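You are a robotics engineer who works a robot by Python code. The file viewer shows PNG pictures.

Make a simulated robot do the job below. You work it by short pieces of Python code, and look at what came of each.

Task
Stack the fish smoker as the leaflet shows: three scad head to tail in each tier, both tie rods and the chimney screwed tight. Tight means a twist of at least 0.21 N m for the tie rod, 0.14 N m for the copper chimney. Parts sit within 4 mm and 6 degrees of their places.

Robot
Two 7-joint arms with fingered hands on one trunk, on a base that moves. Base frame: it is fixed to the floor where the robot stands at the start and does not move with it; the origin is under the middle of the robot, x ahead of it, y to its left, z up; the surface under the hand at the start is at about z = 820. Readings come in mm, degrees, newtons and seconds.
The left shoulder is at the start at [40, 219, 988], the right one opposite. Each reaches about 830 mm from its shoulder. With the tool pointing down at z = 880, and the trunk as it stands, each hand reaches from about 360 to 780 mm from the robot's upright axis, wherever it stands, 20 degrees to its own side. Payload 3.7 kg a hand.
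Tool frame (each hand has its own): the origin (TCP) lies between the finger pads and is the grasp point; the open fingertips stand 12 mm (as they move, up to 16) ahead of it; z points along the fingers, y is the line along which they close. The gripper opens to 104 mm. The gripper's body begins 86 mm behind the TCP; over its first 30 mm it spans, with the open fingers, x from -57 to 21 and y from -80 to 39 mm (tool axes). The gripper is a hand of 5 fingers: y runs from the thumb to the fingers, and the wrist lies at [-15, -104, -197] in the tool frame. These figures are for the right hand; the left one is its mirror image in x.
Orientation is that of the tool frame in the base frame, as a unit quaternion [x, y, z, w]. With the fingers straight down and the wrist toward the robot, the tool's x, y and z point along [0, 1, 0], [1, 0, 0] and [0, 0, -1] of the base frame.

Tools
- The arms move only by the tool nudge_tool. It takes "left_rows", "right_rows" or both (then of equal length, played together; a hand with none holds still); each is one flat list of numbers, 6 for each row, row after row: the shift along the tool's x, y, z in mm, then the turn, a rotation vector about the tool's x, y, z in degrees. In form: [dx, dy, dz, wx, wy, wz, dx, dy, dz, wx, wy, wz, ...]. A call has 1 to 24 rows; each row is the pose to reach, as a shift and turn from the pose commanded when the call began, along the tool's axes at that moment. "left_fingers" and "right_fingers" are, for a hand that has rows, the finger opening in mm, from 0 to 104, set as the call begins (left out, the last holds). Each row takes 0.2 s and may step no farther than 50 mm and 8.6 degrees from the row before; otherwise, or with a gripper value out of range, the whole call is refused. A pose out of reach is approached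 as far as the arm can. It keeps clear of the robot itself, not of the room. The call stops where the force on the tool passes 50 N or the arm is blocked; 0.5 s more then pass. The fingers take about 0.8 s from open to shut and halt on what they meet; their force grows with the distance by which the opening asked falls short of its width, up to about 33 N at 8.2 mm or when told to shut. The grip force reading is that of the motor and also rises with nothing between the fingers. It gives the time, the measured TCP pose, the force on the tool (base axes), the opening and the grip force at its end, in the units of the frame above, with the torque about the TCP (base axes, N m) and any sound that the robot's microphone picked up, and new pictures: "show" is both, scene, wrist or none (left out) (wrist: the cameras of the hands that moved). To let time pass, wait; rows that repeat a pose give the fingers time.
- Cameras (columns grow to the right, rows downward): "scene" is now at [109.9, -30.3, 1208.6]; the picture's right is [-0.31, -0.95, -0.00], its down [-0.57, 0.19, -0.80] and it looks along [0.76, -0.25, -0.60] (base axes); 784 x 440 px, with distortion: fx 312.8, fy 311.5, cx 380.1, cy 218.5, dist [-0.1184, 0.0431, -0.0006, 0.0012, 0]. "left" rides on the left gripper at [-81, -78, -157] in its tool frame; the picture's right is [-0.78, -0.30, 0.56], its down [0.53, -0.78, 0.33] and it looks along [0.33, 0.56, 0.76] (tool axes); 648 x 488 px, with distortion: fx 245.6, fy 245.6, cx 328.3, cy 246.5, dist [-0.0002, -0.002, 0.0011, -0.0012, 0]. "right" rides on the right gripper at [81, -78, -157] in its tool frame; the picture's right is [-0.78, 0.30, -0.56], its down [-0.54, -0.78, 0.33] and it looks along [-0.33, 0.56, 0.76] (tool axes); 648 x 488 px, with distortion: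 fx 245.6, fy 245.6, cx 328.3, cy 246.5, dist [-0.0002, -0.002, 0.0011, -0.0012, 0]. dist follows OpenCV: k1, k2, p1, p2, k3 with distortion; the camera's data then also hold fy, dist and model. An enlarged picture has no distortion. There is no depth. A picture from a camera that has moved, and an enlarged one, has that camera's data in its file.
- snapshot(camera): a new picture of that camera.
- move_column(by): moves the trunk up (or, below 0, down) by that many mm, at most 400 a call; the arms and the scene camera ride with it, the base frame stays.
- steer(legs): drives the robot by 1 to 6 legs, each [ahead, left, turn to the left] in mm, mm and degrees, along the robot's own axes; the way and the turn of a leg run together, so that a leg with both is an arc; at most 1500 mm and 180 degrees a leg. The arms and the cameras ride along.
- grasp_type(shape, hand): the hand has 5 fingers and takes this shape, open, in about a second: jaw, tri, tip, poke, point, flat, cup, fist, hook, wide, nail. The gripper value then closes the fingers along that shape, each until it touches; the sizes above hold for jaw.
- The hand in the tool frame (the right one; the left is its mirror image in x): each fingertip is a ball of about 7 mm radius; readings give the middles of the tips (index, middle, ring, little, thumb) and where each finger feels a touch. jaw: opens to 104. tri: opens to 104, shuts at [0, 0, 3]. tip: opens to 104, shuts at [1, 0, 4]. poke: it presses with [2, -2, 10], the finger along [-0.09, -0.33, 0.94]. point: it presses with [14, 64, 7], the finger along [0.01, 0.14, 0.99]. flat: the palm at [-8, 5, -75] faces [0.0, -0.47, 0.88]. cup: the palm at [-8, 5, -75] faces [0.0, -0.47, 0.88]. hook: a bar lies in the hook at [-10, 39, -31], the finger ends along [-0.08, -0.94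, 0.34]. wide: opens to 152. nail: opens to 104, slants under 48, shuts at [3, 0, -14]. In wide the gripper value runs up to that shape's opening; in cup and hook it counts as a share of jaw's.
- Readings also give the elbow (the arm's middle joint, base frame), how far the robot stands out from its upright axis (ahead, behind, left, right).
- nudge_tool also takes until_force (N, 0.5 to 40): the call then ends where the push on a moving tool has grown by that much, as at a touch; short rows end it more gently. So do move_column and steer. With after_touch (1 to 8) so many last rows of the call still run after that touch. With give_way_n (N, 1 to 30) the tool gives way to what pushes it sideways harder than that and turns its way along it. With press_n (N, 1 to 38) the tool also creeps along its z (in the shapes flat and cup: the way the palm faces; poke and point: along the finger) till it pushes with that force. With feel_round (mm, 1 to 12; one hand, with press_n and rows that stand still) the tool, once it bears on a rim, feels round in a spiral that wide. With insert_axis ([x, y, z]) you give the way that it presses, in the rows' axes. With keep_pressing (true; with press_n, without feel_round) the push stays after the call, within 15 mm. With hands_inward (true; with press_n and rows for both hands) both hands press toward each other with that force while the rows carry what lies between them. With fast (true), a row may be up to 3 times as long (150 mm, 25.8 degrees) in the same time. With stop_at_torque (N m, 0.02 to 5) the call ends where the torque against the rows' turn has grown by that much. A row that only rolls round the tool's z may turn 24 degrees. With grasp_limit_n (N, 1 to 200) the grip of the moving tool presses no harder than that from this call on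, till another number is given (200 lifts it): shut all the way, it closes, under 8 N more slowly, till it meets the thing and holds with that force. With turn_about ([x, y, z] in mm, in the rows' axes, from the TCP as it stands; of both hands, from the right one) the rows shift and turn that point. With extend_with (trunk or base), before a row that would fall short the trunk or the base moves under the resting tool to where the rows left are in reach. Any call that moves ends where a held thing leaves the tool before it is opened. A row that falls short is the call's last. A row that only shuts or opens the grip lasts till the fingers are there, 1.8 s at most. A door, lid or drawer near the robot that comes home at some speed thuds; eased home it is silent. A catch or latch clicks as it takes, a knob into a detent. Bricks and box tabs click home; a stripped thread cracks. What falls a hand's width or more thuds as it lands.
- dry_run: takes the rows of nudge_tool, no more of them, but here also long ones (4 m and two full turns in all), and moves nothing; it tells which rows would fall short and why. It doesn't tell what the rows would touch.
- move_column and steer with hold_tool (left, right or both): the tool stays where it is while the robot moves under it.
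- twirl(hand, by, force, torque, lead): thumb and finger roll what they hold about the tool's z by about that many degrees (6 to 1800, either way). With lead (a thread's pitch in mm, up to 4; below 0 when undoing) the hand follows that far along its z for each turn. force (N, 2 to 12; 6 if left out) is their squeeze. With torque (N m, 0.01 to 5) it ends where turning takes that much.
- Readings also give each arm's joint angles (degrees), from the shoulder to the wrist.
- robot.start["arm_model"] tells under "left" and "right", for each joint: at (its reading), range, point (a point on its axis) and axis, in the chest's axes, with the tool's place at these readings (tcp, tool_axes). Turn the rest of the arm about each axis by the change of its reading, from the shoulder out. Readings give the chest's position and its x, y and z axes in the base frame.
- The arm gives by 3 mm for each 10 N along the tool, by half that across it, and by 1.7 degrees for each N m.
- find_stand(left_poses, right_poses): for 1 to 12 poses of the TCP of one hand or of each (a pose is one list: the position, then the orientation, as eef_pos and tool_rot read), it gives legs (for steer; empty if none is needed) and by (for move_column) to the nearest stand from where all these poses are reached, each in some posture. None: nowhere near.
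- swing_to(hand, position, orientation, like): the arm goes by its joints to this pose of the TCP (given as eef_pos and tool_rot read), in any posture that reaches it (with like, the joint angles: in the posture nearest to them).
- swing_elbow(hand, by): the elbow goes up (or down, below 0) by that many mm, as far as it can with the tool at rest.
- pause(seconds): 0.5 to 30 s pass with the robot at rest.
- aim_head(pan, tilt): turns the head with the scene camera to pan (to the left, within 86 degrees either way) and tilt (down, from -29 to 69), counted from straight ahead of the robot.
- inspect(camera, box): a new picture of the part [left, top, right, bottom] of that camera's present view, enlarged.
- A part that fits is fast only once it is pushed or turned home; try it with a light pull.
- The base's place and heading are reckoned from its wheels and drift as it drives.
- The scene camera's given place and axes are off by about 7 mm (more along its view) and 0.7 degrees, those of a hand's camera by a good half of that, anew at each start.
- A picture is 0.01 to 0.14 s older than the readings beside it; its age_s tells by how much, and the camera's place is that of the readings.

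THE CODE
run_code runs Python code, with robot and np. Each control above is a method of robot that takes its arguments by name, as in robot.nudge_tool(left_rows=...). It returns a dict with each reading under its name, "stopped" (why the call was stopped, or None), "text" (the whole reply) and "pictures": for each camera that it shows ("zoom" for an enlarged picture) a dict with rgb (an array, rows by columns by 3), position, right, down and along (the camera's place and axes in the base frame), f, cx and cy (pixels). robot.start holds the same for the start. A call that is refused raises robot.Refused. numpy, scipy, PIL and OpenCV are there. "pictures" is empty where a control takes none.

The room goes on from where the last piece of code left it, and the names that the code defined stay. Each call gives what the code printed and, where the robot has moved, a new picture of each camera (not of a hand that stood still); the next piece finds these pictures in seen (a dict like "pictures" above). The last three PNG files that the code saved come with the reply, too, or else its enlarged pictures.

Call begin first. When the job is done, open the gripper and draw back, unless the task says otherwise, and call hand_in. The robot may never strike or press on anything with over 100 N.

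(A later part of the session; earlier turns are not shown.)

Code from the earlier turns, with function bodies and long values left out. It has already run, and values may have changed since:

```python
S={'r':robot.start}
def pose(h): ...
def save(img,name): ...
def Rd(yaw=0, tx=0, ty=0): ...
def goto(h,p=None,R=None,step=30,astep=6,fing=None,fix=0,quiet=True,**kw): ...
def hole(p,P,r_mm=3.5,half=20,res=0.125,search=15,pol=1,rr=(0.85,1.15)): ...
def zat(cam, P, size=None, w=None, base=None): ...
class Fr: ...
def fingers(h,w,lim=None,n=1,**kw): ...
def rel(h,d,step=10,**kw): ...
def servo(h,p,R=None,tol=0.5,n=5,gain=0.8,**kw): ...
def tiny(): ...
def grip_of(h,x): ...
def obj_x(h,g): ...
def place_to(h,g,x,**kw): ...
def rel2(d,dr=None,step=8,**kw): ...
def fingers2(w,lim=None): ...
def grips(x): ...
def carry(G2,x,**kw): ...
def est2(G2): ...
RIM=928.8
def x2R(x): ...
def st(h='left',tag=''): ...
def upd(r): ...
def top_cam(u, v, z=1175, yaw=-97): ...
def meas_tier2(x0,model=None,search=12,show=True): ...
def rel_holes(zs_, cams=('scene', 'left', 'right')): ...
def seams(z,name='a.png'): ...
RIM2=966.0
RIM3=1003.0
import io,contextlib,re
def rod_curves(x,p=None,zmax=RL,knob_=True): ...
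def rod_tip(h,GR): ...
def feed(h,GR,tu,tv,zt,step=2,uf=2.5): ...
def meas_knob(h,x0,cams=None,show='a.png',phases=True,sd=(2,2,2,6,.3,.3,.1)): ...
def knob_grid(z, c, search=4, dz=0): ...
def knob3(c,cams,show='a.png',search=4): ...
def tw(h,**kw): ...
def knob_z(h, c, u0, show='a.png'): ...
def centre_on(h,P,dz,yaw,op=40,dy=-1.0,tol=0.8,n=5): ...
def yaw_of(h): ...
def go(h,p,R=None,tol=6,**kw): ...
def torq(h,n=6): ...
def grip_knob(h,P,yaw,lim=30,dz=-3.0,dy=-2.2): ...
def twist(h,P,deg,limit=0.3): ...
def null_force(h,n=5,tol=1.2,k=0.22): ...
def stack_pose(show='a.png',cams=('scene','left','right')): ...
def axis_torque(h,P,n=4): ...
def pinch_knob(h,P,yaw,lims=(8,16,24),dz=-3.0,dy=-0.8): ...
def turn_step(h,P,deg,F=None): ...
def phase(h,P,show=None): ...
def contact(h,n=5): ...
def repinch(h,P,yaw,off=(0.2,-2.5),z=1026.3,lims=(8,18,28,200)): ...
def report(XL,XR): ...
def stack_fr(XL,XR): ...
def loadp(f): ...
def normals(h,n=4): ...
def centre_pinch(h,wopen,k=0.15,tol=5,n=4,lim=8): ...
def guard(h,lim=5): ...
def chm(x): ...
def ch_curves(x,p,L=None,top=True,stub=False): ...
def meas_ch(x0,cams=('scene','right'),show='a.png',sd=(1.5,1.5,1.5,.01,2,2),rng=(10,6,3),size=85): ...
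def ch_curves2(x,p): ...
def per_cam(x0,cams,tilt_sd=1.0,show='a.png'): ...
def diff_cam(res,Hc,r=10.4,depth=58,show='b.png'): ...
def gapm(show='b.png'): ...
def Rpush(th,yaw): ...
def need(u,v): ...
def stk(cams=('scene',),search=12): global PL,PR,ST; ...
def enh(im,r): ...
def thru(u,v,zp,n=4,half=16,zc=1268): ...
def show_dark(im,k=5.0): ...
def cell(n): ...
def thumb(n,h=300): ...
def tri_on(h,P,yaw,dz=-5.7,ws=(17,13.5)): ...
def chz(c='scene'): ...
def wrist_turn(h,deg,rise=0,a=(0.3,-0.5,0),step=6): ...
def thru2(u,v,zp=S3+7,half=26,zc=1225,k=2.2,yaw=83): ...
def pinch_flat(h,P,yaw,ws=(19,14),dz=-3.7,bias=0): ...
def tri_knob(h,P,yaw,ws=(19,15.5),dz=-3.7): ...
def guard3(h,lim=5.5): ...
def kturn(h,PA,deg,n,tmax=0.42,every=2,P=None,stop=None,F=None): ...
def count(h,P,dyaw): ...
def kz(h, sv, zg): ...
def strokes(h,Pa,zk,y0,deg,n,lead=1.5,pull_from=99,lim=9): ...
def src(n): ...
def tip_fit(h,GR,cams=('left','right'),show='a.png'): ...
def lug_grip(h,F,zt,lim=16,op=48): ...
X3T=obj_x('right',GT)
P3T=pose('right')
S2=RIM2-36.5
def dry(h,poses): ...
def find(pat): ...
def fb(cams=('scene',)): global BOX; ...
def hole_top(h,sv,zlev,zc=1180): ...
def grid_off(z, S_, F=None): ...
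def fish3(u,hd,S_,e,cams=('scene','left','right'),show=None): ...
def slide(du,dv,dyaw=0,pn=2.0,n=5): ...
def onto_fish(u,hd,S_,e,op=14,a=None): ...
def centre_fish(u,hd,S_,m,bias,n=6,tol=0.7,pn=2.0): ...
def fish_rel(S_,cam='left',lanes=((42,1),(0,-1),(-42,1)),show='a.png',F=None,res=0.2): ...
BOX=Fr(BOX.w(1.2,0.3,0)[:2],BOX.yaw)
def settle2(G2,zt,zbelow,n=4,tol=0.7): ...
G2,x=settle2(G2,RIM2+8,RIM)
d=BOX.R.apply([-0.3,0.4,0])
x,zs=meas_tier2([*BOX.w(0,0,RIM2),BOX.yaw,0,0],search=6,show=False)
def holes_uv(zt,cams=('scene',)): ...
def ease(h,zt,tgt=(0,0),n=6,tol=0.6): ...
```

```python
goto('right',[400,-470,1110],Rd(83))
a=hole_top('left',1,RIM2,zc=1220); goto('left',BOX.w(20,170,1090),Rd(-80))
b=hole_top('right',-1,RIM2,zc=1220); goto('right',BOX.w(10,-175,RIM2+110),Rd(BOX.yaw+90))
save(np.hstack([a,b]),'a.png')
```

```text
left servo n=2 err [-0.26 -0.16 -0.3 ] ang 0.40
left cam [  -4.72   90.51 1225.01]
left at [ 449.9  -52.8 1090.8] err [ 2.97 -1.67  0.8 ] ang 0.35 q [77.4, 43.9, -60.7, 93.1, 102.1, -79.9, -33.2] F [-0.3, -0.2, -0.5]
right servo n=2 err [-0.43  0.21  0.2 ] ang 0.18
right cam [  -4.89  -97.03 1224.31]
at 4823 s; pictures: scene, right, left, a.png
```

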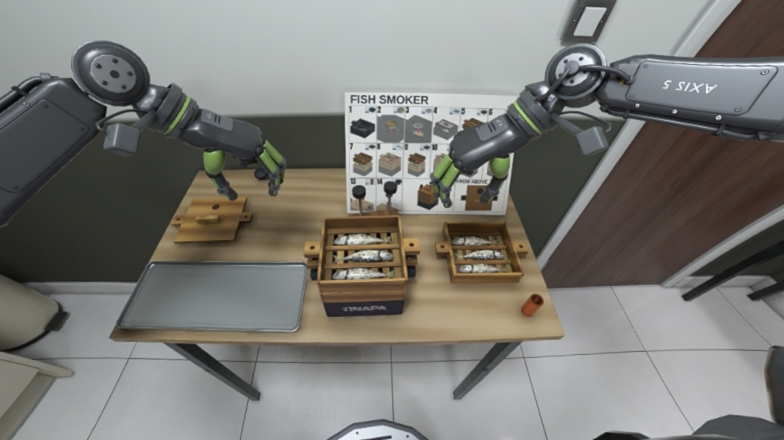

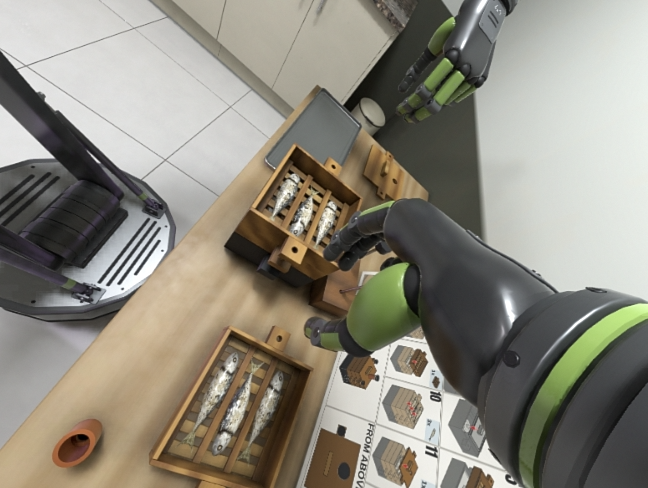

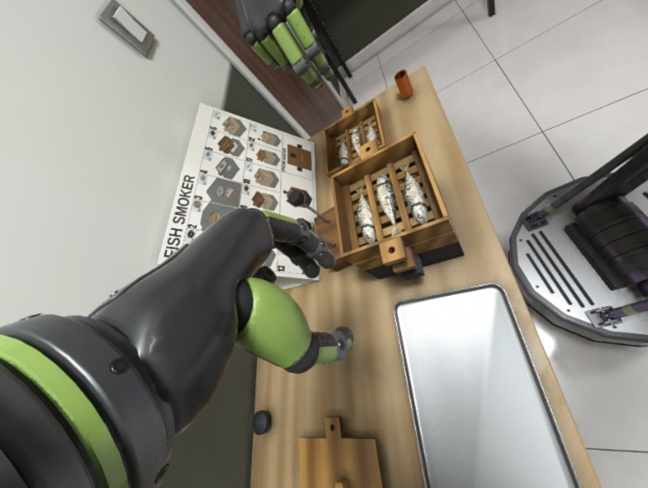

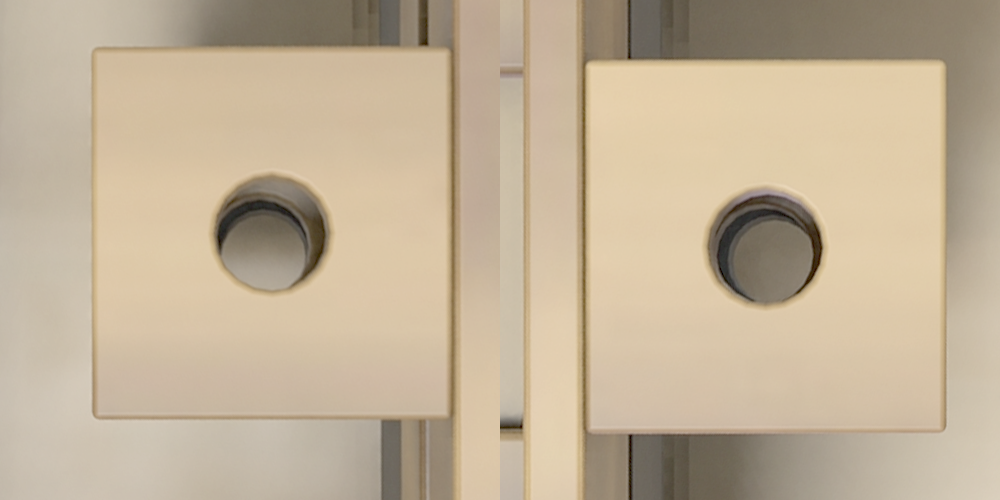

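```python
BOX=Fr(BOX.w(0,-0.7,0)[:2],BOX.yaw)
top_cam(-5,35,z=1227,yaw=BOX.yaw-90); E=fish_rel(S2,show=None)
for u,hd in ((42,1),(0,-1),(-42,1)):
    print('lane',u); m,bias=onto_fish(u,hd,S2,E[u],a=22 if hd>0 else 9); m=centre_fish(u,hd,S2,m,bias,n=8); rel('left',[0,0,45],step=12)
top_cam(-5,35,z=1227,yaw=BOX.yaw-90); E=fish_rel(S2); print(holes_uv(RIM2))
```

```text
grid off 0.4 -0.6 yaw 0.14 cam [  -9.49   35.3  1234.53]
 lane +42: du -3.9 dv -2.4 yaw 1.2  inl 65
 lane +0: du -3.1 dv -1.1 yaw 0.5  inl 68
 lane -42: du -0.4 dv -4.1 yaw 0.9  inl 65
lane 42
above [-0.49 -1.08 29.3 ] bias [-0.7  0.7  0.2]
down [-0.88 -0.12 26.4 ] F [-0.39, 0.06, 0.14] None fish [-3.8 -2.4  1.1]
  asked 1.7 1.0 moved [ 2.92 -0.12 -2.  ] F [-1.0, -0.2, 1.0] [True, False, False, False, False]
  fish [-3.8 -2.5  1.1]
  asked 1.7 1.0 moved [0.64 2.77 0.4 ] F [-0.8, -1.1, 2.3] [True, True, False, False, False]
  fish [-1.3 -1.6  2.3]
  asked 1.5 1.3 moved [ 1.48  0.24 -1.6 ] F [-0.4, 0.0, 2.8] [True, False, False, False, False]
  fish [-0.7 -0.6  2.2]
  asked 1.1 0.6 moved [2.3  1.12 2.  ] F [-0.3, 0.8, 2.7] [True, False, False, False, False]
  fish [ 1.  -0.3  1.9]
released [1.  0.3 2.3]
lane 0
left at [ 406.1 -226.9 1006.9] err [-0.76  2.03  2.4 ] ang 0.26 q [70.6, 21.5, -68.9, 91.6, 91.1, -71.5, -32.1] F [-0.3, 0.2, 1.1]
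above [ 0.51  0.38 28.6 ] bias [ 0.2 -0.6  0.5]
down [-1.79  2.37 26.3 ] F [0.3, 0.04, 0.39] None fish [-3.4  0.2 -0.4]
  asked 2.0 -0.1 moved [ 3.31 -1.99 -1.7 ] F [-0.8, -0.7, 2.5] [False, True, False, False, False]
  fish [-3.6  0.3 -0.4]
  asked 2.0 -0.1 moved [ 0.91  0.99 -0.6 ] F [1.1, -0.3, 1.5] [False, True, False, False, False]
  fish [-2.9 -0.8  0. ]
  asked 1.9 0.4 moved [ 2.02 -0.11  0.7 ] F [-1.0, -0.6, 2.2] [True, False, False, False, False]
  fish [-2.7  0.3  0.3]
  asked 2.0 -0.2 moved [ 0.27 -0.68 -0.2 ] F [-1.4, 0.7, 3.0] [True, False, False, False, False]
  fish [-1.1  1.8  0.2]
  asked 1.3 -1.5 moved [ 3.49 -1.88 -1.6 ] F [-0.7, 1.1, 2.3] [True, False, False, False, False]
  fish [0.2 0.4 0.7]
released [-0.   0.9  1. ]
lane -42
left at [ 367.8 -195.9 1000.8] err [-2.36  1.38 -3.7 ] ang 0.48 q [66.6, 29.0, -66.9, 103.6, 89.3, -71.7, -28.0] F [-0.4, -0.2, -0.1]
left at [ 372.5 -198.3  971.6] err [ 2.34 -1.02  4.1 ] ang 0.42 q [64.1, 28.2, -68.4, 101.3, 87.4, -70.2, -30.8] F [0.9, -0.2, -1.0]
above [-0.5   0.44 29.5 ] bias [ 0.8  0.3 -0.2]
down [-1.51 -1.57 26.5 ] F [-0.06, 0.1, 0.45] None fish [-0.6 -3.7  0.8]
  asked 0.3 2.0 moved [ 0.04  2.72 -1.5 ] F [-0.1, -1.4, 1.3] [False, True, False, False, False]
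  fish [-0.3 -3.5  0. ]
  asked 0.2 2.0 moved [0.26 2.54 0.  ] F [-0.3, -0.2, 1.2] [False, True, False, False, False]
  fish [-1.  -3.2  0.8]
  asked 0.6 1.9 moved [-0.8   1.03 -1.3 ] F [0.0, -0.5, 1.9] [False, True, False, False, False]
  fish [-1.2 -3.4  1. ]
  asked 0.7 1.9 moved [0.82 1.89 0.1 ] F [-0.5, -0.8, 2.4] [True, True, False, False, False]
  fish [-1.1 -3.4  0.9]
  asked 0.6 1.9 moved [2.68 3.47 1.5 ] F [-1.4, -0.6, 2.5] [True, True, False, False, False]
  fish [-1.1 -2.5  1. ]
  asked 0.8 1.8 moved [ 0.54  1.66 -2.  ] F [-0.7, -0.2, 1.0] [True, False, False, False, False]
  fish [-0.6 -0.6  1.3]
  asked 0.5 0.6 moved [-0.95 -0.59  1.3 ] F [0.3, -0.2, 4.0] [True, True, False, False, False]
  fish [ 0.7 -0.5  1.2]
  asked -0.6 0.5 moved [ 1.13  0.81 -0.6 ] F [-0.9, 0.3, 2.4] [True, True, False, False, False]
  fish [1.3 0.1 2. ]
released [1.1 0.  1.8]
left at [ 482.1 -267.7 1067.4] err [-0.2  1.5 -2.6] ang 0.03 q [79.8, 6.6, -64.1, 63.8, 94.4, -79.4, -42.7] F [0.4, 1.0, -0.6]
grid off 0.5 0.6 yaw 0.14 cam [ -10.36   36.84 1228.71]
 lane +42: du 0.3 dv 0.0 yaw 2.4  inl 68
 lane +0: du -0.3 dv 0.1 yaw 0.8  inl 66
 lane -42: du 1.9 dv -0.1 yaw 1.4  inl 60
{'L': array([ 0.48, -0.07]), 'R': array([0.69, 0.07])}
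at 4897 s; pictures: scene, left, a.png
```

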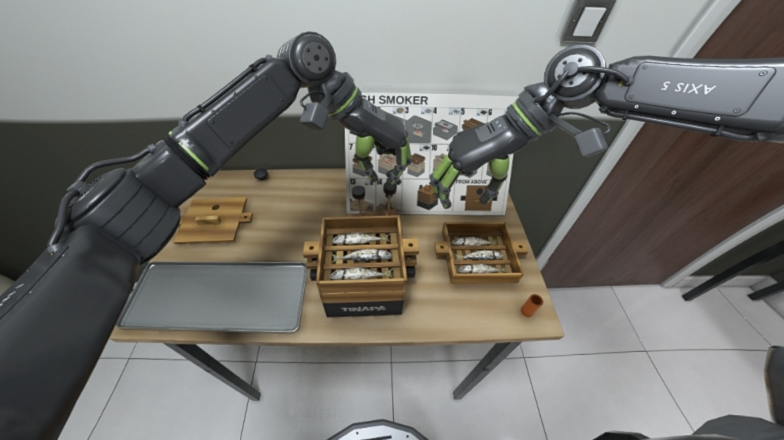

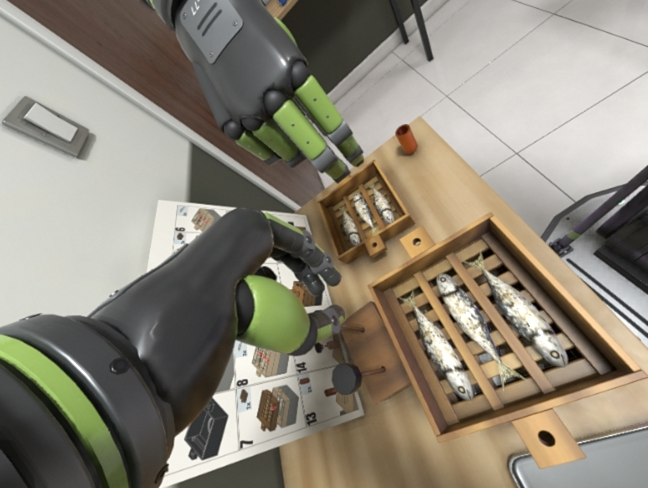

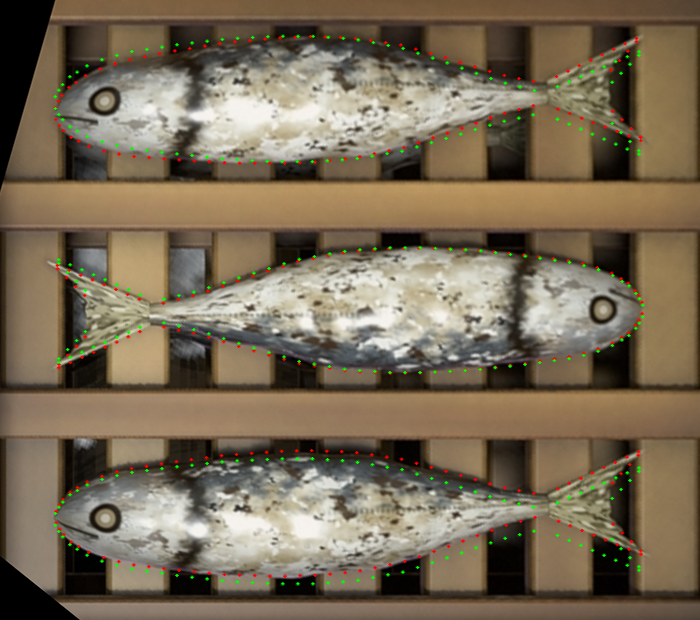

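```python
def onto_fish(u,hd,S_,e,op=14,a=None,tx=0):
    a=a if a is not None else (22 if hd>0 else 9)
    R=Rd(BOX.yaw-90,tx=tx); vv=e[1]+hd*a; uu=u+e[0]-np.radians(e[2])*(hd*a-14); z0=29+tx*0.15
    goto('left',BOX.w(uu,vv,S_+75),R,fing=op,step=15)
    with contextlib.redirect_stdout(io.StringIO()):
        goto('left',BOX.w(uu,vv,S_+40),R,step=6,until_force=2.5); servo('left',BOX.w(uu,vv,S_+z0),R,tol=0.7,n=6,until_force=2.5)
    upd(robot.pause(seconds=0.5)); m=fish3(u,hd,S_,e); m=fish3(u,hd,S_,m); bias=m-e; print('above',BOX.l(pose('left')[0])-[uu,vv,S_],'bias',np.round(bias,1))
    with contextlib.redirect_stdout(io.StringIO()): r=rel('left',[0,0,-9],step=1.0,until_force=1.6)
    upd(robot.pause(seconds=0.5)); t=S['r'].get('left_touch')
    m=fish3(u,hd,S_,m); print('down',BOX.l(pose('left')[0])-[uu,vv,S_],'F',S['r']['left_mean force'],[bool(a) for a in t] if t else None,'fish',np.round(m-bias,1))
    return m,bias
def fix_u(u,hd,S_,m,bias,vc,n=5,tol=0.5):
    # bring the fish's axis to the lane's middle at v=vc
    for k in range(n):
        e=m-bias; eu=e[0]-np.radians(e[2])*vc
        if abs(eu)<tol: break
        slide(-np.clip(eu*0.8,-1.3,1.3),-np.clip(e[1]*0.5,-.7,.7),0,pn=1.8); m=fish3(u,hd,S_,m); m=fish3(u,hd,S_,m); print('  fish',np.round(m-bias,1))
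    rel('left',[0,0,7],step=1.5); upd(robot.pause(seconds=0.5)); m=fish3(u,hd,S_,m); print('released',np.round(m-bias,1)); rel('left',[0,0,45],step=12); return m
m,bias=onto_fish(-42,1,S2,E[-42],a=6,tx=8); fix_u(-42,1,S2,m,bias,-8)
m,bias=onto_fish(42,1,S2,E[42],a=0,tx=10); fix_u(42,1,S2,m,bias,-20,tol=0.4)
top_cam(-5,35,z=1227,yaw=BOX.yaw-90); E=fish_rel(S2); print(holes_uv(RIM2))
```

```text
above [ 0.14  0.32 28.9 ] bias [0.2 0.3 0.2]
down [ 0.46 -0.95 22.7 ] F [0.14, -0.06, 1.39] [False, True, False, False, False] fish [ 1.4 -0.2  1.1]
  asked -1.2 0.1 moved [-0.87  0.72 -0.4 ] F [-0.3, -0.4, 3.3] [True, True, False, False, True]
  fish [0.6 0.1 0.8]
  asked -0.6 -0.1 moved [-0.95 -0.59  0.2 ] F [0.3, -0.5, 1.6] [True, False, False, False, False]
  fish [-0.5  0.8  1.2]
released [-1.3  1.6  1.8]
above [-0.97  0.71 29.8 ] bias [-0.3  1.6 -0.1]
down [-0.12  0.29 22.3 ] F [0.11, -0.16, 0.31] [False, True, False, False, False] fish [-0.3 -0.2  1.6]
released [-0.3 -0.3  1.3]
grid off 0.3 -0.6 yaw 0.14 cam [ -12.93   35.4  1232.41]
 lane +42: du -0.3 dv 0.3 yaw 1.2  inl 70
 lane +0: du -0.3 dv 0.1 yaw 0.7  inl 71
 lane -42: du -0.4 dv 1.2 yaw 1.2  inl 62
{'L': array([-0.16,  0.49]), 'R': array([-0.35,  0.61])}
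at 4933 s; pictures: scene, left, a.png
```

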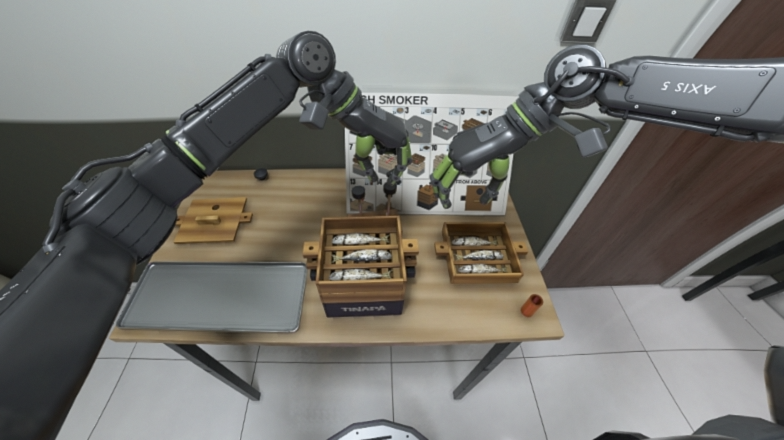

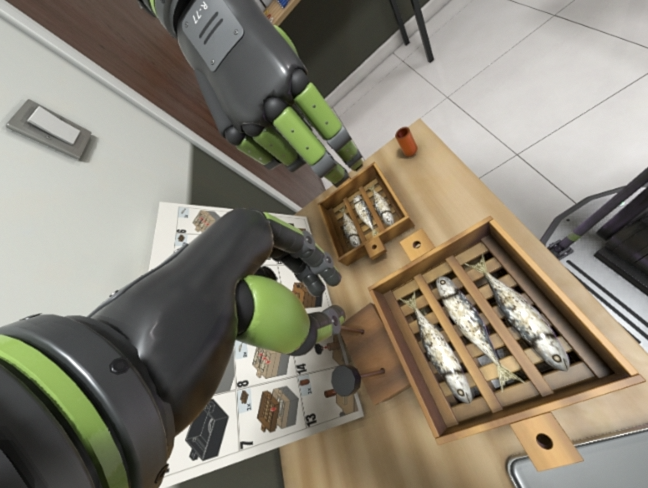

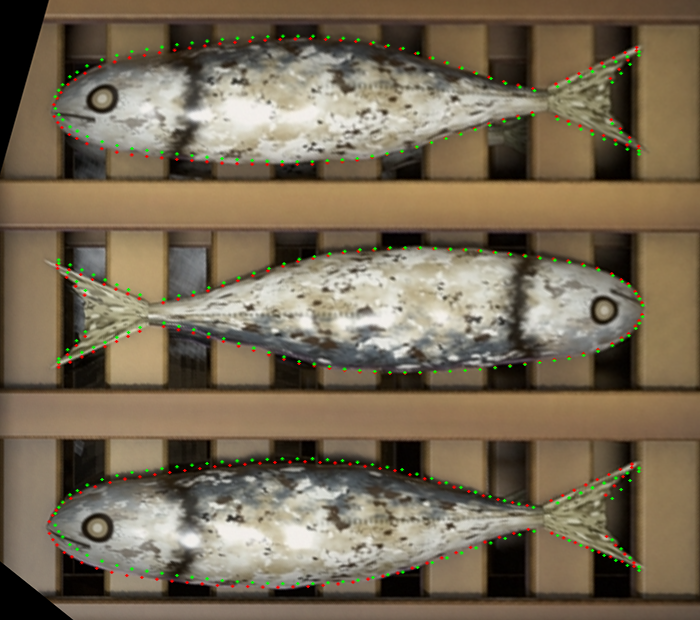

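```python
m,bias=onto_fish(-42,1,S2,E[-42],a=20,tx=2); m=centre_fish(-42,1,S2,m,bias,n=5,tol=0.6); rel('left',[0,0,45],step=12)
top_cam(-5,35,z=1227,yaw=BOX.yaw-90); E=fish_rel(S2); print(holes_uv(RIM2))
```

```text
above [ 1.86 -0.86 29.1 ] bias [ 0.1  0.5 -0. ]
down [ 2.41 -0.3  26.1 ] F [0.0, -0.18, 0.28] None fish [-0.2  0.8  1.1]
  asked 0.2 -0.7 moved [ 0.29  0.13 -2.6 ] F [-0.9, 0.0, 2.0] [True, False, False, False, False]
  fish [-0.4  1.9  1.6]
  asked 0.3 -1.7 moved [-0.78 -0.28  0.3 ] F [-0.3, -0.1, 2.4] [True, True, False, False, False]
  fish [0.1 2.1 1.9]
  asked -0.1 -1.9 moved [ 0.59 -3.06 -0.4 ] F [-0.2, -0.5, 0.5] None
  fish [0.4 1.6 1.5]
  asked -0.3 -1.4 moved [ 0.25 -0.48  0.4 ] F [-0.5, -0.7, 3.6] [True, True, False, False, False]
  fish [-0.7  1.6  1.2]
  asked 0.6 -1.4 moved [ 0.5  -3.17 -0.4 ] F [-0.2, 0.9, 1.7] [False, False, False, False, True]
  fish [-0.4  1.3  1. ]
released [-0.2  1.9  1. ]
grid off 1.7 -0.4 yaw 0.09 cam [  -8.     32.23 1232.31]
 lane +42: du -0.3 dv 0.4 yaw 1.3  inl 71
 lane +0: du -0.2 dv 0.3 yaw 0.9  inl 64
 lane -42: du 0.1 dv 1.6 yaw 1.1  inl 67
{'L': array([0.02, 0.6 ]), 'R': array([-0.13,  0.72])}
at 4958 s; pictures: scene, left, a.png
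```

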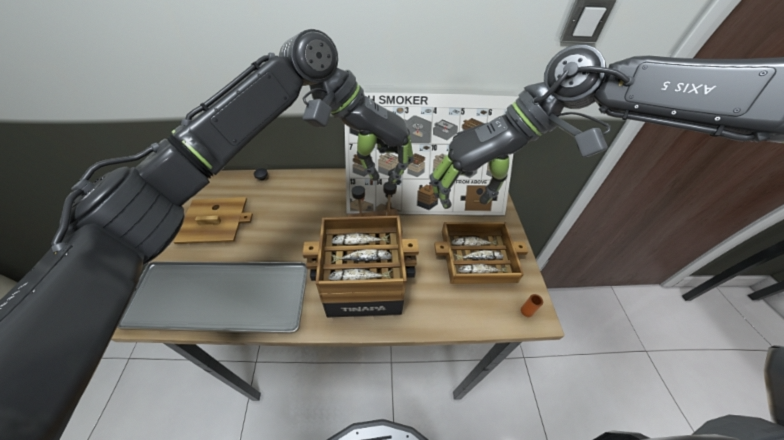

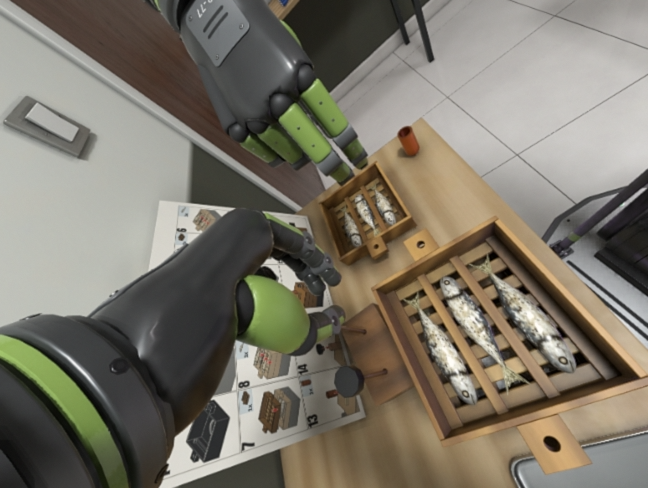

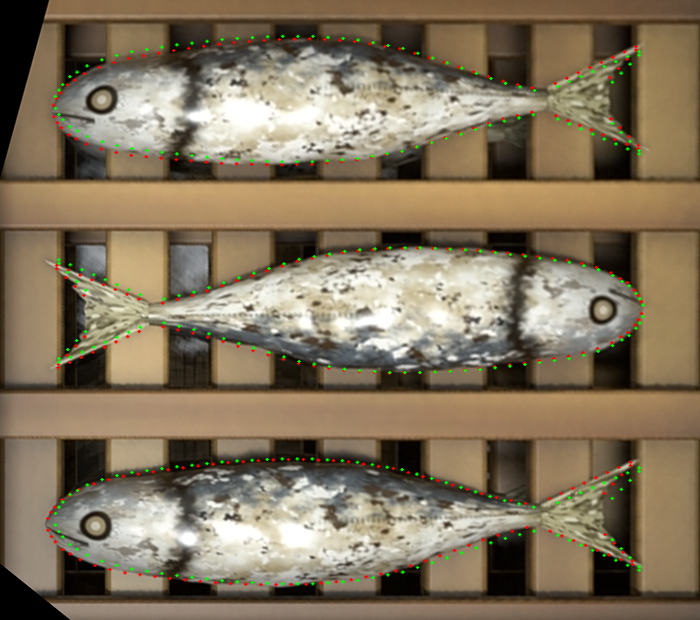

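```python
m,bias=onto_fish(-42,1,S2,E[-42],a=28,tx=-9)
for k in range(6):
    e=m-bias
    if e[1]<0.2: break
    slide(-np.clip(e[0]*0.5,-.4,.4),-1.2,0,pn=1.8); m=fish3(-42,1,S2,m); m=fish3(-42,1,S2,m); print('  fish',np.round(m-bias,1))
rel('left',[0,0,7],step=1.5); upd(robot.pause(seconds=0.5)); m=fish3(-42,1,S2,m,show='b.png'); print('released',np.round(m-bias,1)); rel('left',[0,0,45],step=12)
top_cam(-5,35,z=1227,yaw=BOX.yaw-90); E=fish_rel(S2); print(holes_uv(RIM2))
```

```text
left at [ 369.7 -184.6 1001.4] err [-1.85  1.11 -3.1 ] ang 0.09 q [60.4, 33.6, -61.1, 104.4, 94.3, -67.6, -35.8] F [0.2, 0.1, 0.6]
above [ 0.84  2.3  27.9 ] bias [ 0.2  1.4 -0.2]
down [ 0.45  1.06 24.9 ] F [-0.5, 0.24, 0.51] [False, False, False, False, True] fish [-0.5  0.9  1.3]
  asked 0.2 -1.2 moved [ 0.86 -1.63  1.1 ] F [-0.8, 1.3, 3.0] [False, False, False, False, True]
  fish [-0.2  0.6  1. ]
  asked 0.1 -1.2 moved [-0.12 -1.92 -0.9 ] F [-0.6, 0.6, 3.7] [False, False, False, False, True]
  fish [ 0.2 -0.1  1.1]
released [ 0.1 -0.6  1.1]
grid off -0.3 0.6 yaw 0.14 cam [  -8.25   32.81 1232.92]
 lane +42: du -0.3 dv 0.4 yaw 1.2  inl 73
 lane +0: du -0.3 dv 0.1 yaw 0.8  inl 70
 lane -42: du 0.5 dv -1.3 yaw -0.4  inl 61
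{'L': array([-0.02,  0.43]), 'R': array([-0.06,  0.67])}
at 4980 s; pictures: scene, b.png, a.png
```

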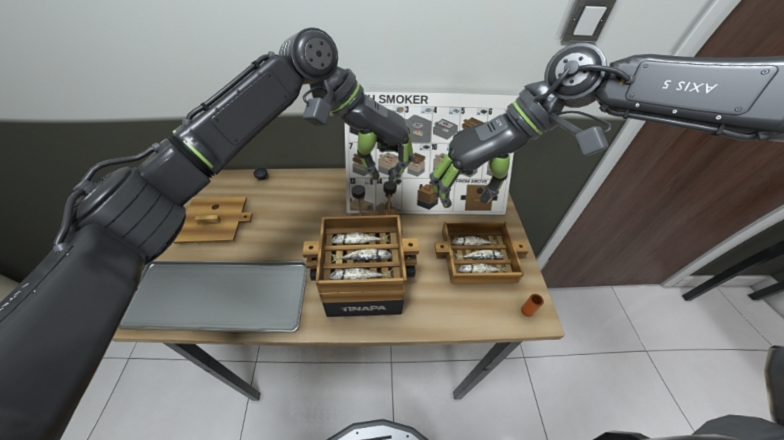

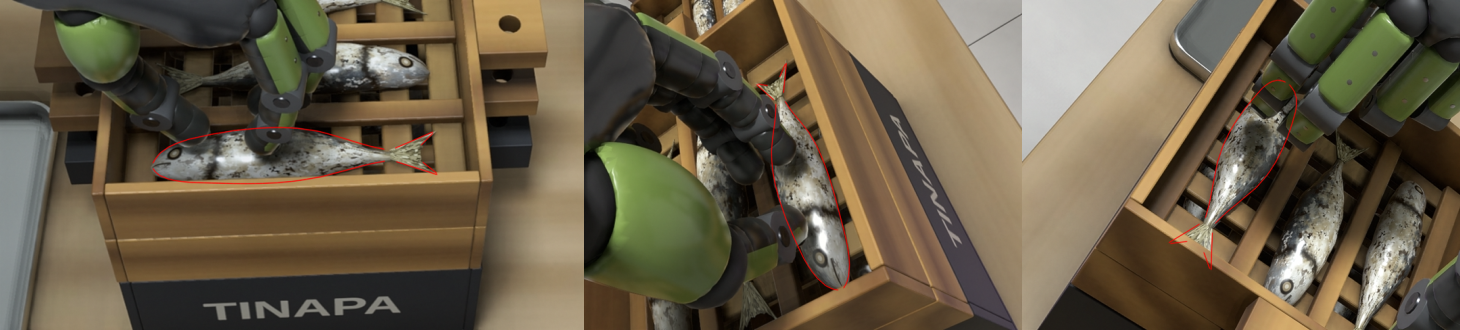

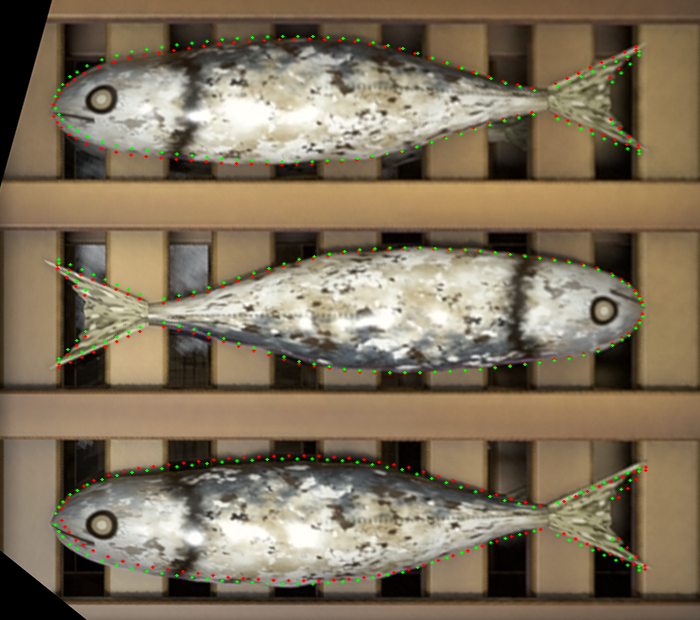

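```python
goto('left',BOX.w(20,60,1110),Rd(BOX.yaw-90),fing=48)
upd(robot.aim_head(pan=-22,tilt=48))
goto('right',[430,-480,1060],Rd(83),fing=48); goto('right',P3T[0]+[0,0,95],P3T[1]); upd(robot.pause(seconds=0.5))
x,zs=meas_tier2(np.r_[X3T[:2],863.3,X3T[3],0,0],search=8,show=False); print(x,X3T)
F3=Fr(x[:2],x[3]); lug_grip('right',F3,863.3,lim=26)
GT=grip_of('right',np.r_[x[:2],863.5,x[3],0,0])
r=rel('right',[0,0,14],step=1.5,until_force=6); assert not r['stopped']
r=rel('right',[-10,0,100],step=8); st('right')
x0=obj_x('right',GT); x0[4]-=2.5; x0[2]-=4
x,zs=meas_tier2(x0,search=14); GT=grip_of('right',x); print(x)
```

```text
holes [  67.34 -178.69  863.46] [0.2, 0.2] [  59.42 -361.1   864.34] [0.37, 0.31, 0.54]
fit [ 447.87 -493.65  864.04   -7.87   -0.03    0.37] inl 391/696
 in box [  63.13 -269.71  864.04] dyaw -2.40 tilt [-0.03  0.37]
[ 447.87 -493.65  864.04   -7.87   -0.03    0.37] [ 448.85 -494.02  863.81   -7.92   -0.32    0.28]
right at [ 434.5 -584.8  861.3] err [-1.27 -2.54  1.1 ] ang 0.03 q [86.5, 58.8, -122.2, 63.7, -31.0, 59.5, 75.8] F [0.6, 0.2, -0.5]
right servo n=3 err [-0.52  1.7  -1.2 ] ang 0.04
  F tool [ 0.7 -0.9 -0.4] Tz -0.01 [ 435.7 -582.6  861. ] w 30.5 gf 5.4 [[8.2, 19.5], [-8.7, 20.9], [0.4, -25.2]] [True, True, True]
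  F tool [ 0.2 -0.9  0.2] Tz 0.01 [ 435.7 -582.5  861. ] w 25.1 gf 26.0 [[9.6, 20.3], [-8.8, 18.8], [0.6, -23.3]] [True, True, True]
 t=5007.3 p [425.9, -580.6, 972.5] w 24.5 gf 26.0 F [-0.2, -0.2, -2.6] tips [[7.6, 19.4, 4.5], [-8.0, 20.5, 3.8], [0.2, -23.6, 3.1]] touch [[7.2, 14.9, 4.0], [-8.4, 16.3, 4.0], [0.1, -18.0, 3.2]] 
holes [  56.1  -177.99  965.88] [0.19, 0.19] [  49.75 -360.55  976.51] [0.75, 0.75]
fit [ 437.29 -491.96  971.28   -7.66   -3.13    0.53] inl 333/696
 in box [  52.43 -269.04  971.28] dyaw -2.19 tilt [-3.13  0.53]
[ 437.29 -491.96  971.28   -7.66   -3.13    0.53]
at 5007 s; pictures: scene, right, left, a.png
```

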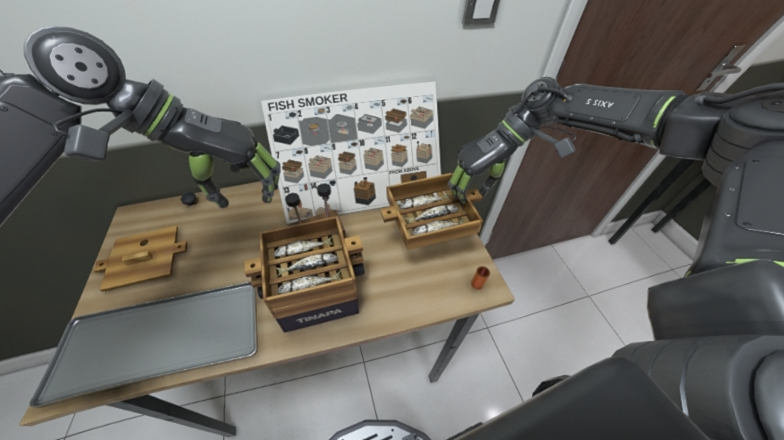

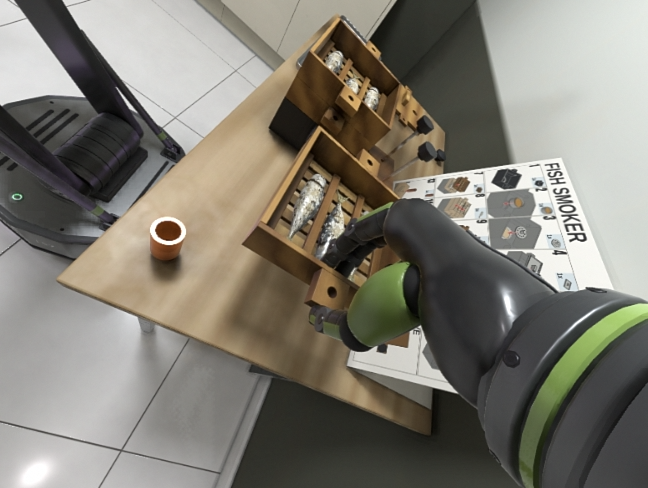

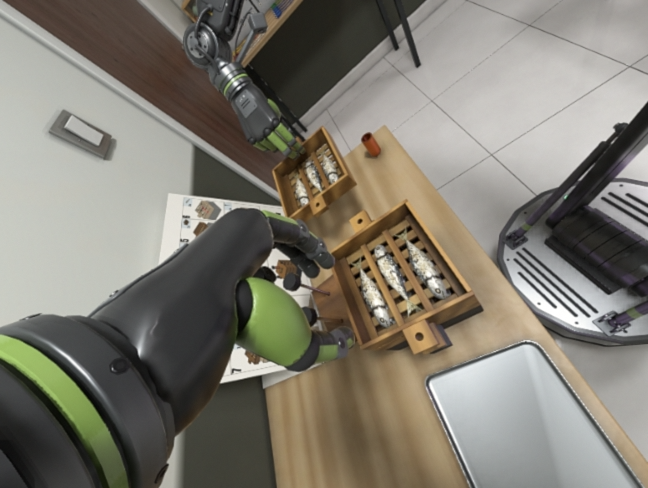

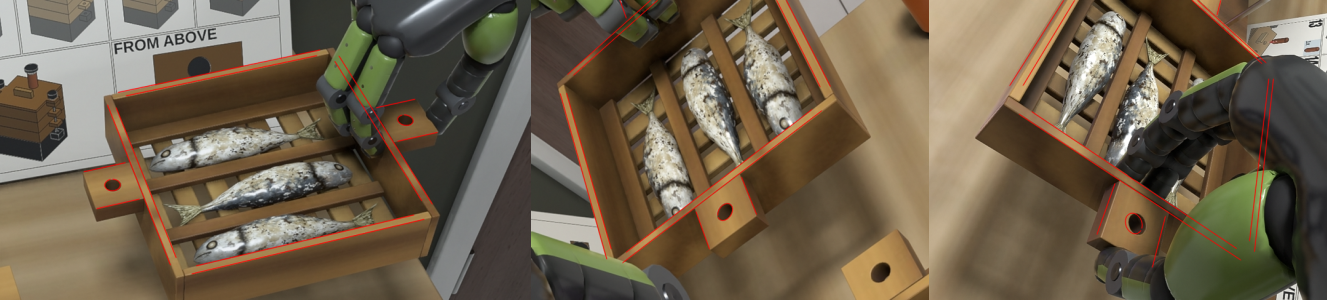

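```python
goto('left',BOX.w(10,150,1125),Rd(BOX.yaw-90),fing=48); upd(robot.aim_head(pan=-8,tilt=48))
place_to('right',GT,[405,-480,1045,BOX.yaw,0,0],step=8,astep=1)
place_to('right',GT,[*BOX.w(0,0,RIM3+38),BOX.yaw,0,0],step=10); upd(robot.pause(seconds=0.5))
x,zs=meas_tier2(obj_x('right',GT),search=12,show=False); st('right')
zt=x[2]+x2R(x).apply([0,91.8,0])[2]; lug_grip('left',Fr(x[:2],x[3]),zt,lim=16)
upd(robot.nudge_tool(right_rows=[0.]*6*2,grasp_limit_n=16))
x,zs=meas_tier2(x,search=8,show=False); G2=grips(x)
carry(G2,[*BOX.w(0,0,RIM3+16),BOX.yaw,0,0],step=4); upd(robot.pause(seconds=0.5))
x,zs=meas_tier2(est2(G2),search=8,show=False); G2=grips(x); rel_holes([x[2],RIM2])
G2,x=settle2(G2,RIM3+8,RIM2); tiny()
```

```text
holes [   3.23   89.92 1038.94] [0.58, 0.58] [   2.32  -93.28 1042.17] [0.03, 0.03]
fit [ 413.03 -221.08 1040.64   -5.35   -0.78   -0.09] inl 338/696
 in box [   2.46   -1.71 1040.64] dyaw 0.12 tilt [-0.78 -0.09]
 t=5020.6 p [402.3, -310.0, 1038.5] w 24.1 gf 26.0 F [0.11, 0.09, -2.09] tips [[8.4, 19.0, 3.8], [-9.6, 19.6, 3.5], [-1.7, -23.8, 3.4]] touch [[7.9, 15.6, 2.9], [-9.6, 14.8, 3.9], [-1.4, -19.7, 2.6]] 
left at [ 419.3 -130.3 1060.9] err [-2.08  1.68  1.51] ang 0.24 q [71.7, 32.6, -59.0, 94.1, 98.6, -82.3, -38.1] F [-0.5, 0.1, -0.5]
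left servo n=3 err [ 0.92 -0.62 -0.29] ang 0.12
  F tool [-0.   2.  -0.1] Tz -0.01 [ 420.7 -133.1 1037.5] w 30.8 gf 4.5 [[-8.8, 21.7], [8.9, 21.3], [0.6, -22.3]] [True, True, True]
  F tool [0.5 1.3 0.1] Tz 0.01 [ 420.7 -133.  1037.5] w 29.1 gf 16.1 [[-8.8, 21.7], [8.9, 21.3], [0.5, -22.1]] [True, True, True]
holes [   2.68   89.64 1040.12] [0.54, 0.54] [   2.23  -93.44 1042.1 ] [0.07, 0.07]
fit [ 412.92 -221.34 1041.05   -5.41   -0.52    0.12] inl 287/696
 in box [   2.37   -1.97 1041.05] dyaw 0.06 tilt [-0.52  0.12]
holes [   0.78   91.45 1017.83] [0.11, 0.11] [  -2.01  -91.75 1020.16] [0.21, 0.21]
fit [ 410.32 -219.32 1018.75   -6.2    -0.57   -0.08] inl 275/696
 in box [  -0.41   -0.21 1018.75] dyaw -0.73 tilt [-0.57 -0.08]
scene L ['1019:(0.1,-0.6) s1.00', '966:(0.2,0.7) s0.94']
scene R ['1019:(-1.2,-0.2) s1.00', '966:(0.1,0.6) s0.98']
left L ['1019:(0.2,0.1) s0.99', '966:(0.3,0.7) s0.84']
right R ['1019:(-0.9,1.1) s0.99', '966:(0.3,2.1) s0.98']
holes [  -0.78   92.28 1012.14] [0.36, 0.36] [  -0.04  -91.28 1007.82] [0.81, 0.81]
fit [ 410.37 -218.6  1009.64   -5.41    1.55   -0.5 ] inl 251/696
 in box [  -0.42    0.51 1009.64] dyaw 0.06 tilt [ 1.55 -0.5 ]
holes [  -0.5    91.61 1011.3 ] [0.08, 0.08] [  -0.91  -91.18 1014.82] [0.37, 0.37]
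fit [ 410.37 -219.08 1012.79   -5.38   -0.86    0.75] inl 306/696
 in box [  -0.38    0.03 1012.79] dyaw 0.09 tilt [-0.86  0.75]
holes [   1.4    91.89 1009.27] [0.27, 0.27] [   0.28  -91.21 1011.32] [0.2, 0.2]
fit [ 411.74 -219.   1010.06   -5.47   -0.26   -0.39] inl 305/696
 in box [   0.98    0.24 1010.06] dyaw -0.00 tilt [-0.26 -0.39]
holes [   1.84   91.85 1008.51] [0.26, 0.26] [   0.28  -92.03 1010.26] [0.54, 0.54]
fit [ 412.33 -219.41 1008.95   -5.73   -0.49   -0.13] inl 274/696
 in box [   1.6    -0.11 1008.95] dyaw -0.26 tilt [-0.49 -0.13]
scene L ['1009:(1.7,-0.0) s1.00', '966:(0.2,0.5) s0.98']
scene R ['1009:(1.9,-0.3) s1.00', '966:(0.1,0.6) s0.99']
left L ['1009:(1.4,0.3) s0.99', '966:(0.2,1.7) s0.54']
right R ['1009:(0.4,0.2) s0.99', '966:(-1.3,0.1) s0.71']
 t=5043.3 p [419.8, -132.1, 1007.7] w 27.7 gf 16.9 F [-0.44, 0.77, 0.07] tips [[-8.5, 21.0, 4.3], [8.4, 20.6, 3.3], [-0.3, -22.8, 3.1]] touch [[-8.6, 16.0, 3.2], [9.0, 16.1, 4.5], [0.1, -18.5, 2.7]] 
 t=5043.3 p [402.5, -306.0, 1007.5] w 25.7 gf 16.1 F [0.61, -0.84, -1.64] tips [[9.0, 19.0, 4.8], [-7.9, 20.1, 4.0], [-0.4, -24.4, 2.7]] touch [[9.0, 14.7, 4.2], [-8.0, 13.9, 4.6], [-0.4, -18.6, 3.8]]
at 5043 s; pictures: scene, right, left
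```

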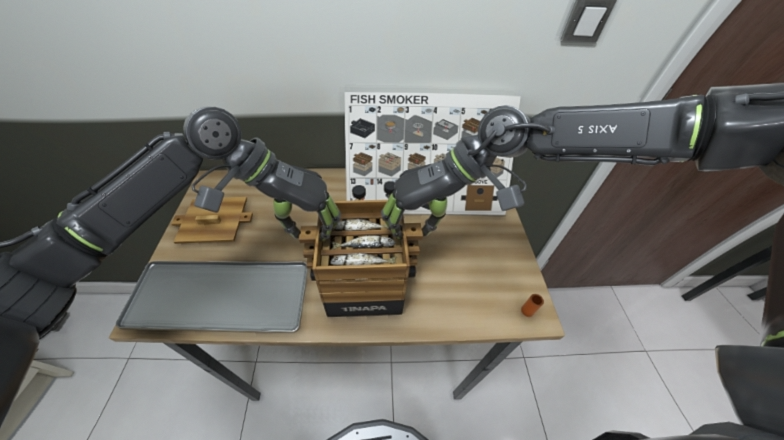

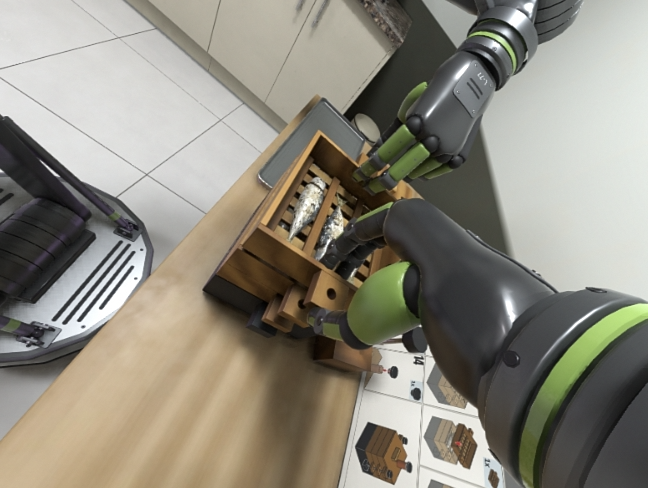

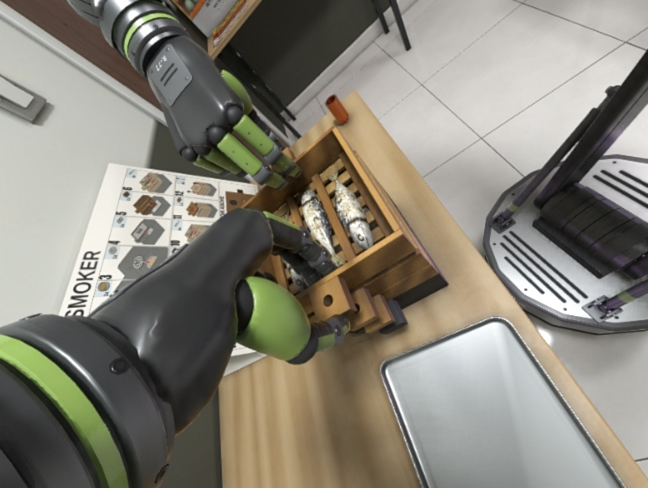

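```python
d=BOX.R.apply([-1.3,0.3,0]); rel2([d[0],d[1],-0.5],step=0.5,until_force=3.5); upd(robot.pause(seconds=0.5)); print(holes_uv(1008.5))
r=rel2([0,0,-6.0],dr=[0,0,-7.2],step=0.6,until_force=3.5); upd(robot.pause(seconds=0.5)); st('left'); st('right')
x,zs=meas_tier2(est2(G2),search=6,show=False)
rel_holes([x[2],RIM2]); seams(RIM2)
```

```text
{'L': array([-0.63,  0.67]), 'R': array([0.11, 0.26])}
 t=5048.9 p [417.6, -130.4, 1003.4] w 28.2 gf 16.2 F [0.1, -0.13, 1.22] tips [[-8.5, 21.0, 4.3], [7.7, 21.0, 4.2], [0.3, -22.8, 3.7]] touch [[-7.6, 16.2, 3.9], [8.0, 15.6, 4.7], [-0.1, -18.2, 2.9]] 
 t=5048.9 p [400.8, -306.6, 1001.1] w 26.3 gf 16.1 F [-0.14, 0.45, 0.49] tips [[9.0, 19.1, 4.2], [-10.1, 19.6, 3.7], [-0.4, -24.4, 2.7]] touch [[9.1, 14.5, 4.2], [-8.7, 15.5, 4.3], [0.1, -19.1, 3.2]] 
holes [  -1.83   92.38 1005.37] [0.61, 0.61] [  -0.59  -90.82 1005.18] [0.05, 0.05]
fit [ 410.1  -218.25 1004.94   -5.09    0.19    1.64] inl 282/696
 in box [  -0.73    0.83 1004.94] dyaw 0.38 tilt [0.19 1.64]
scene L ['1005:(-0.7,0.6) s1.00', '966:(-0.2,0.7) s0.95']
scene R ['1005:(-0.5,0.8) s1.00', '966:(0.0,0.7) s0.95']
left L ['1005:(-2.2,0.7) s0.99', '966:-']
right R ['1005:(-0.4,1.2) s0.99', '966:-']
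at 5049 s; pictures: scene, right, left, a.png
```

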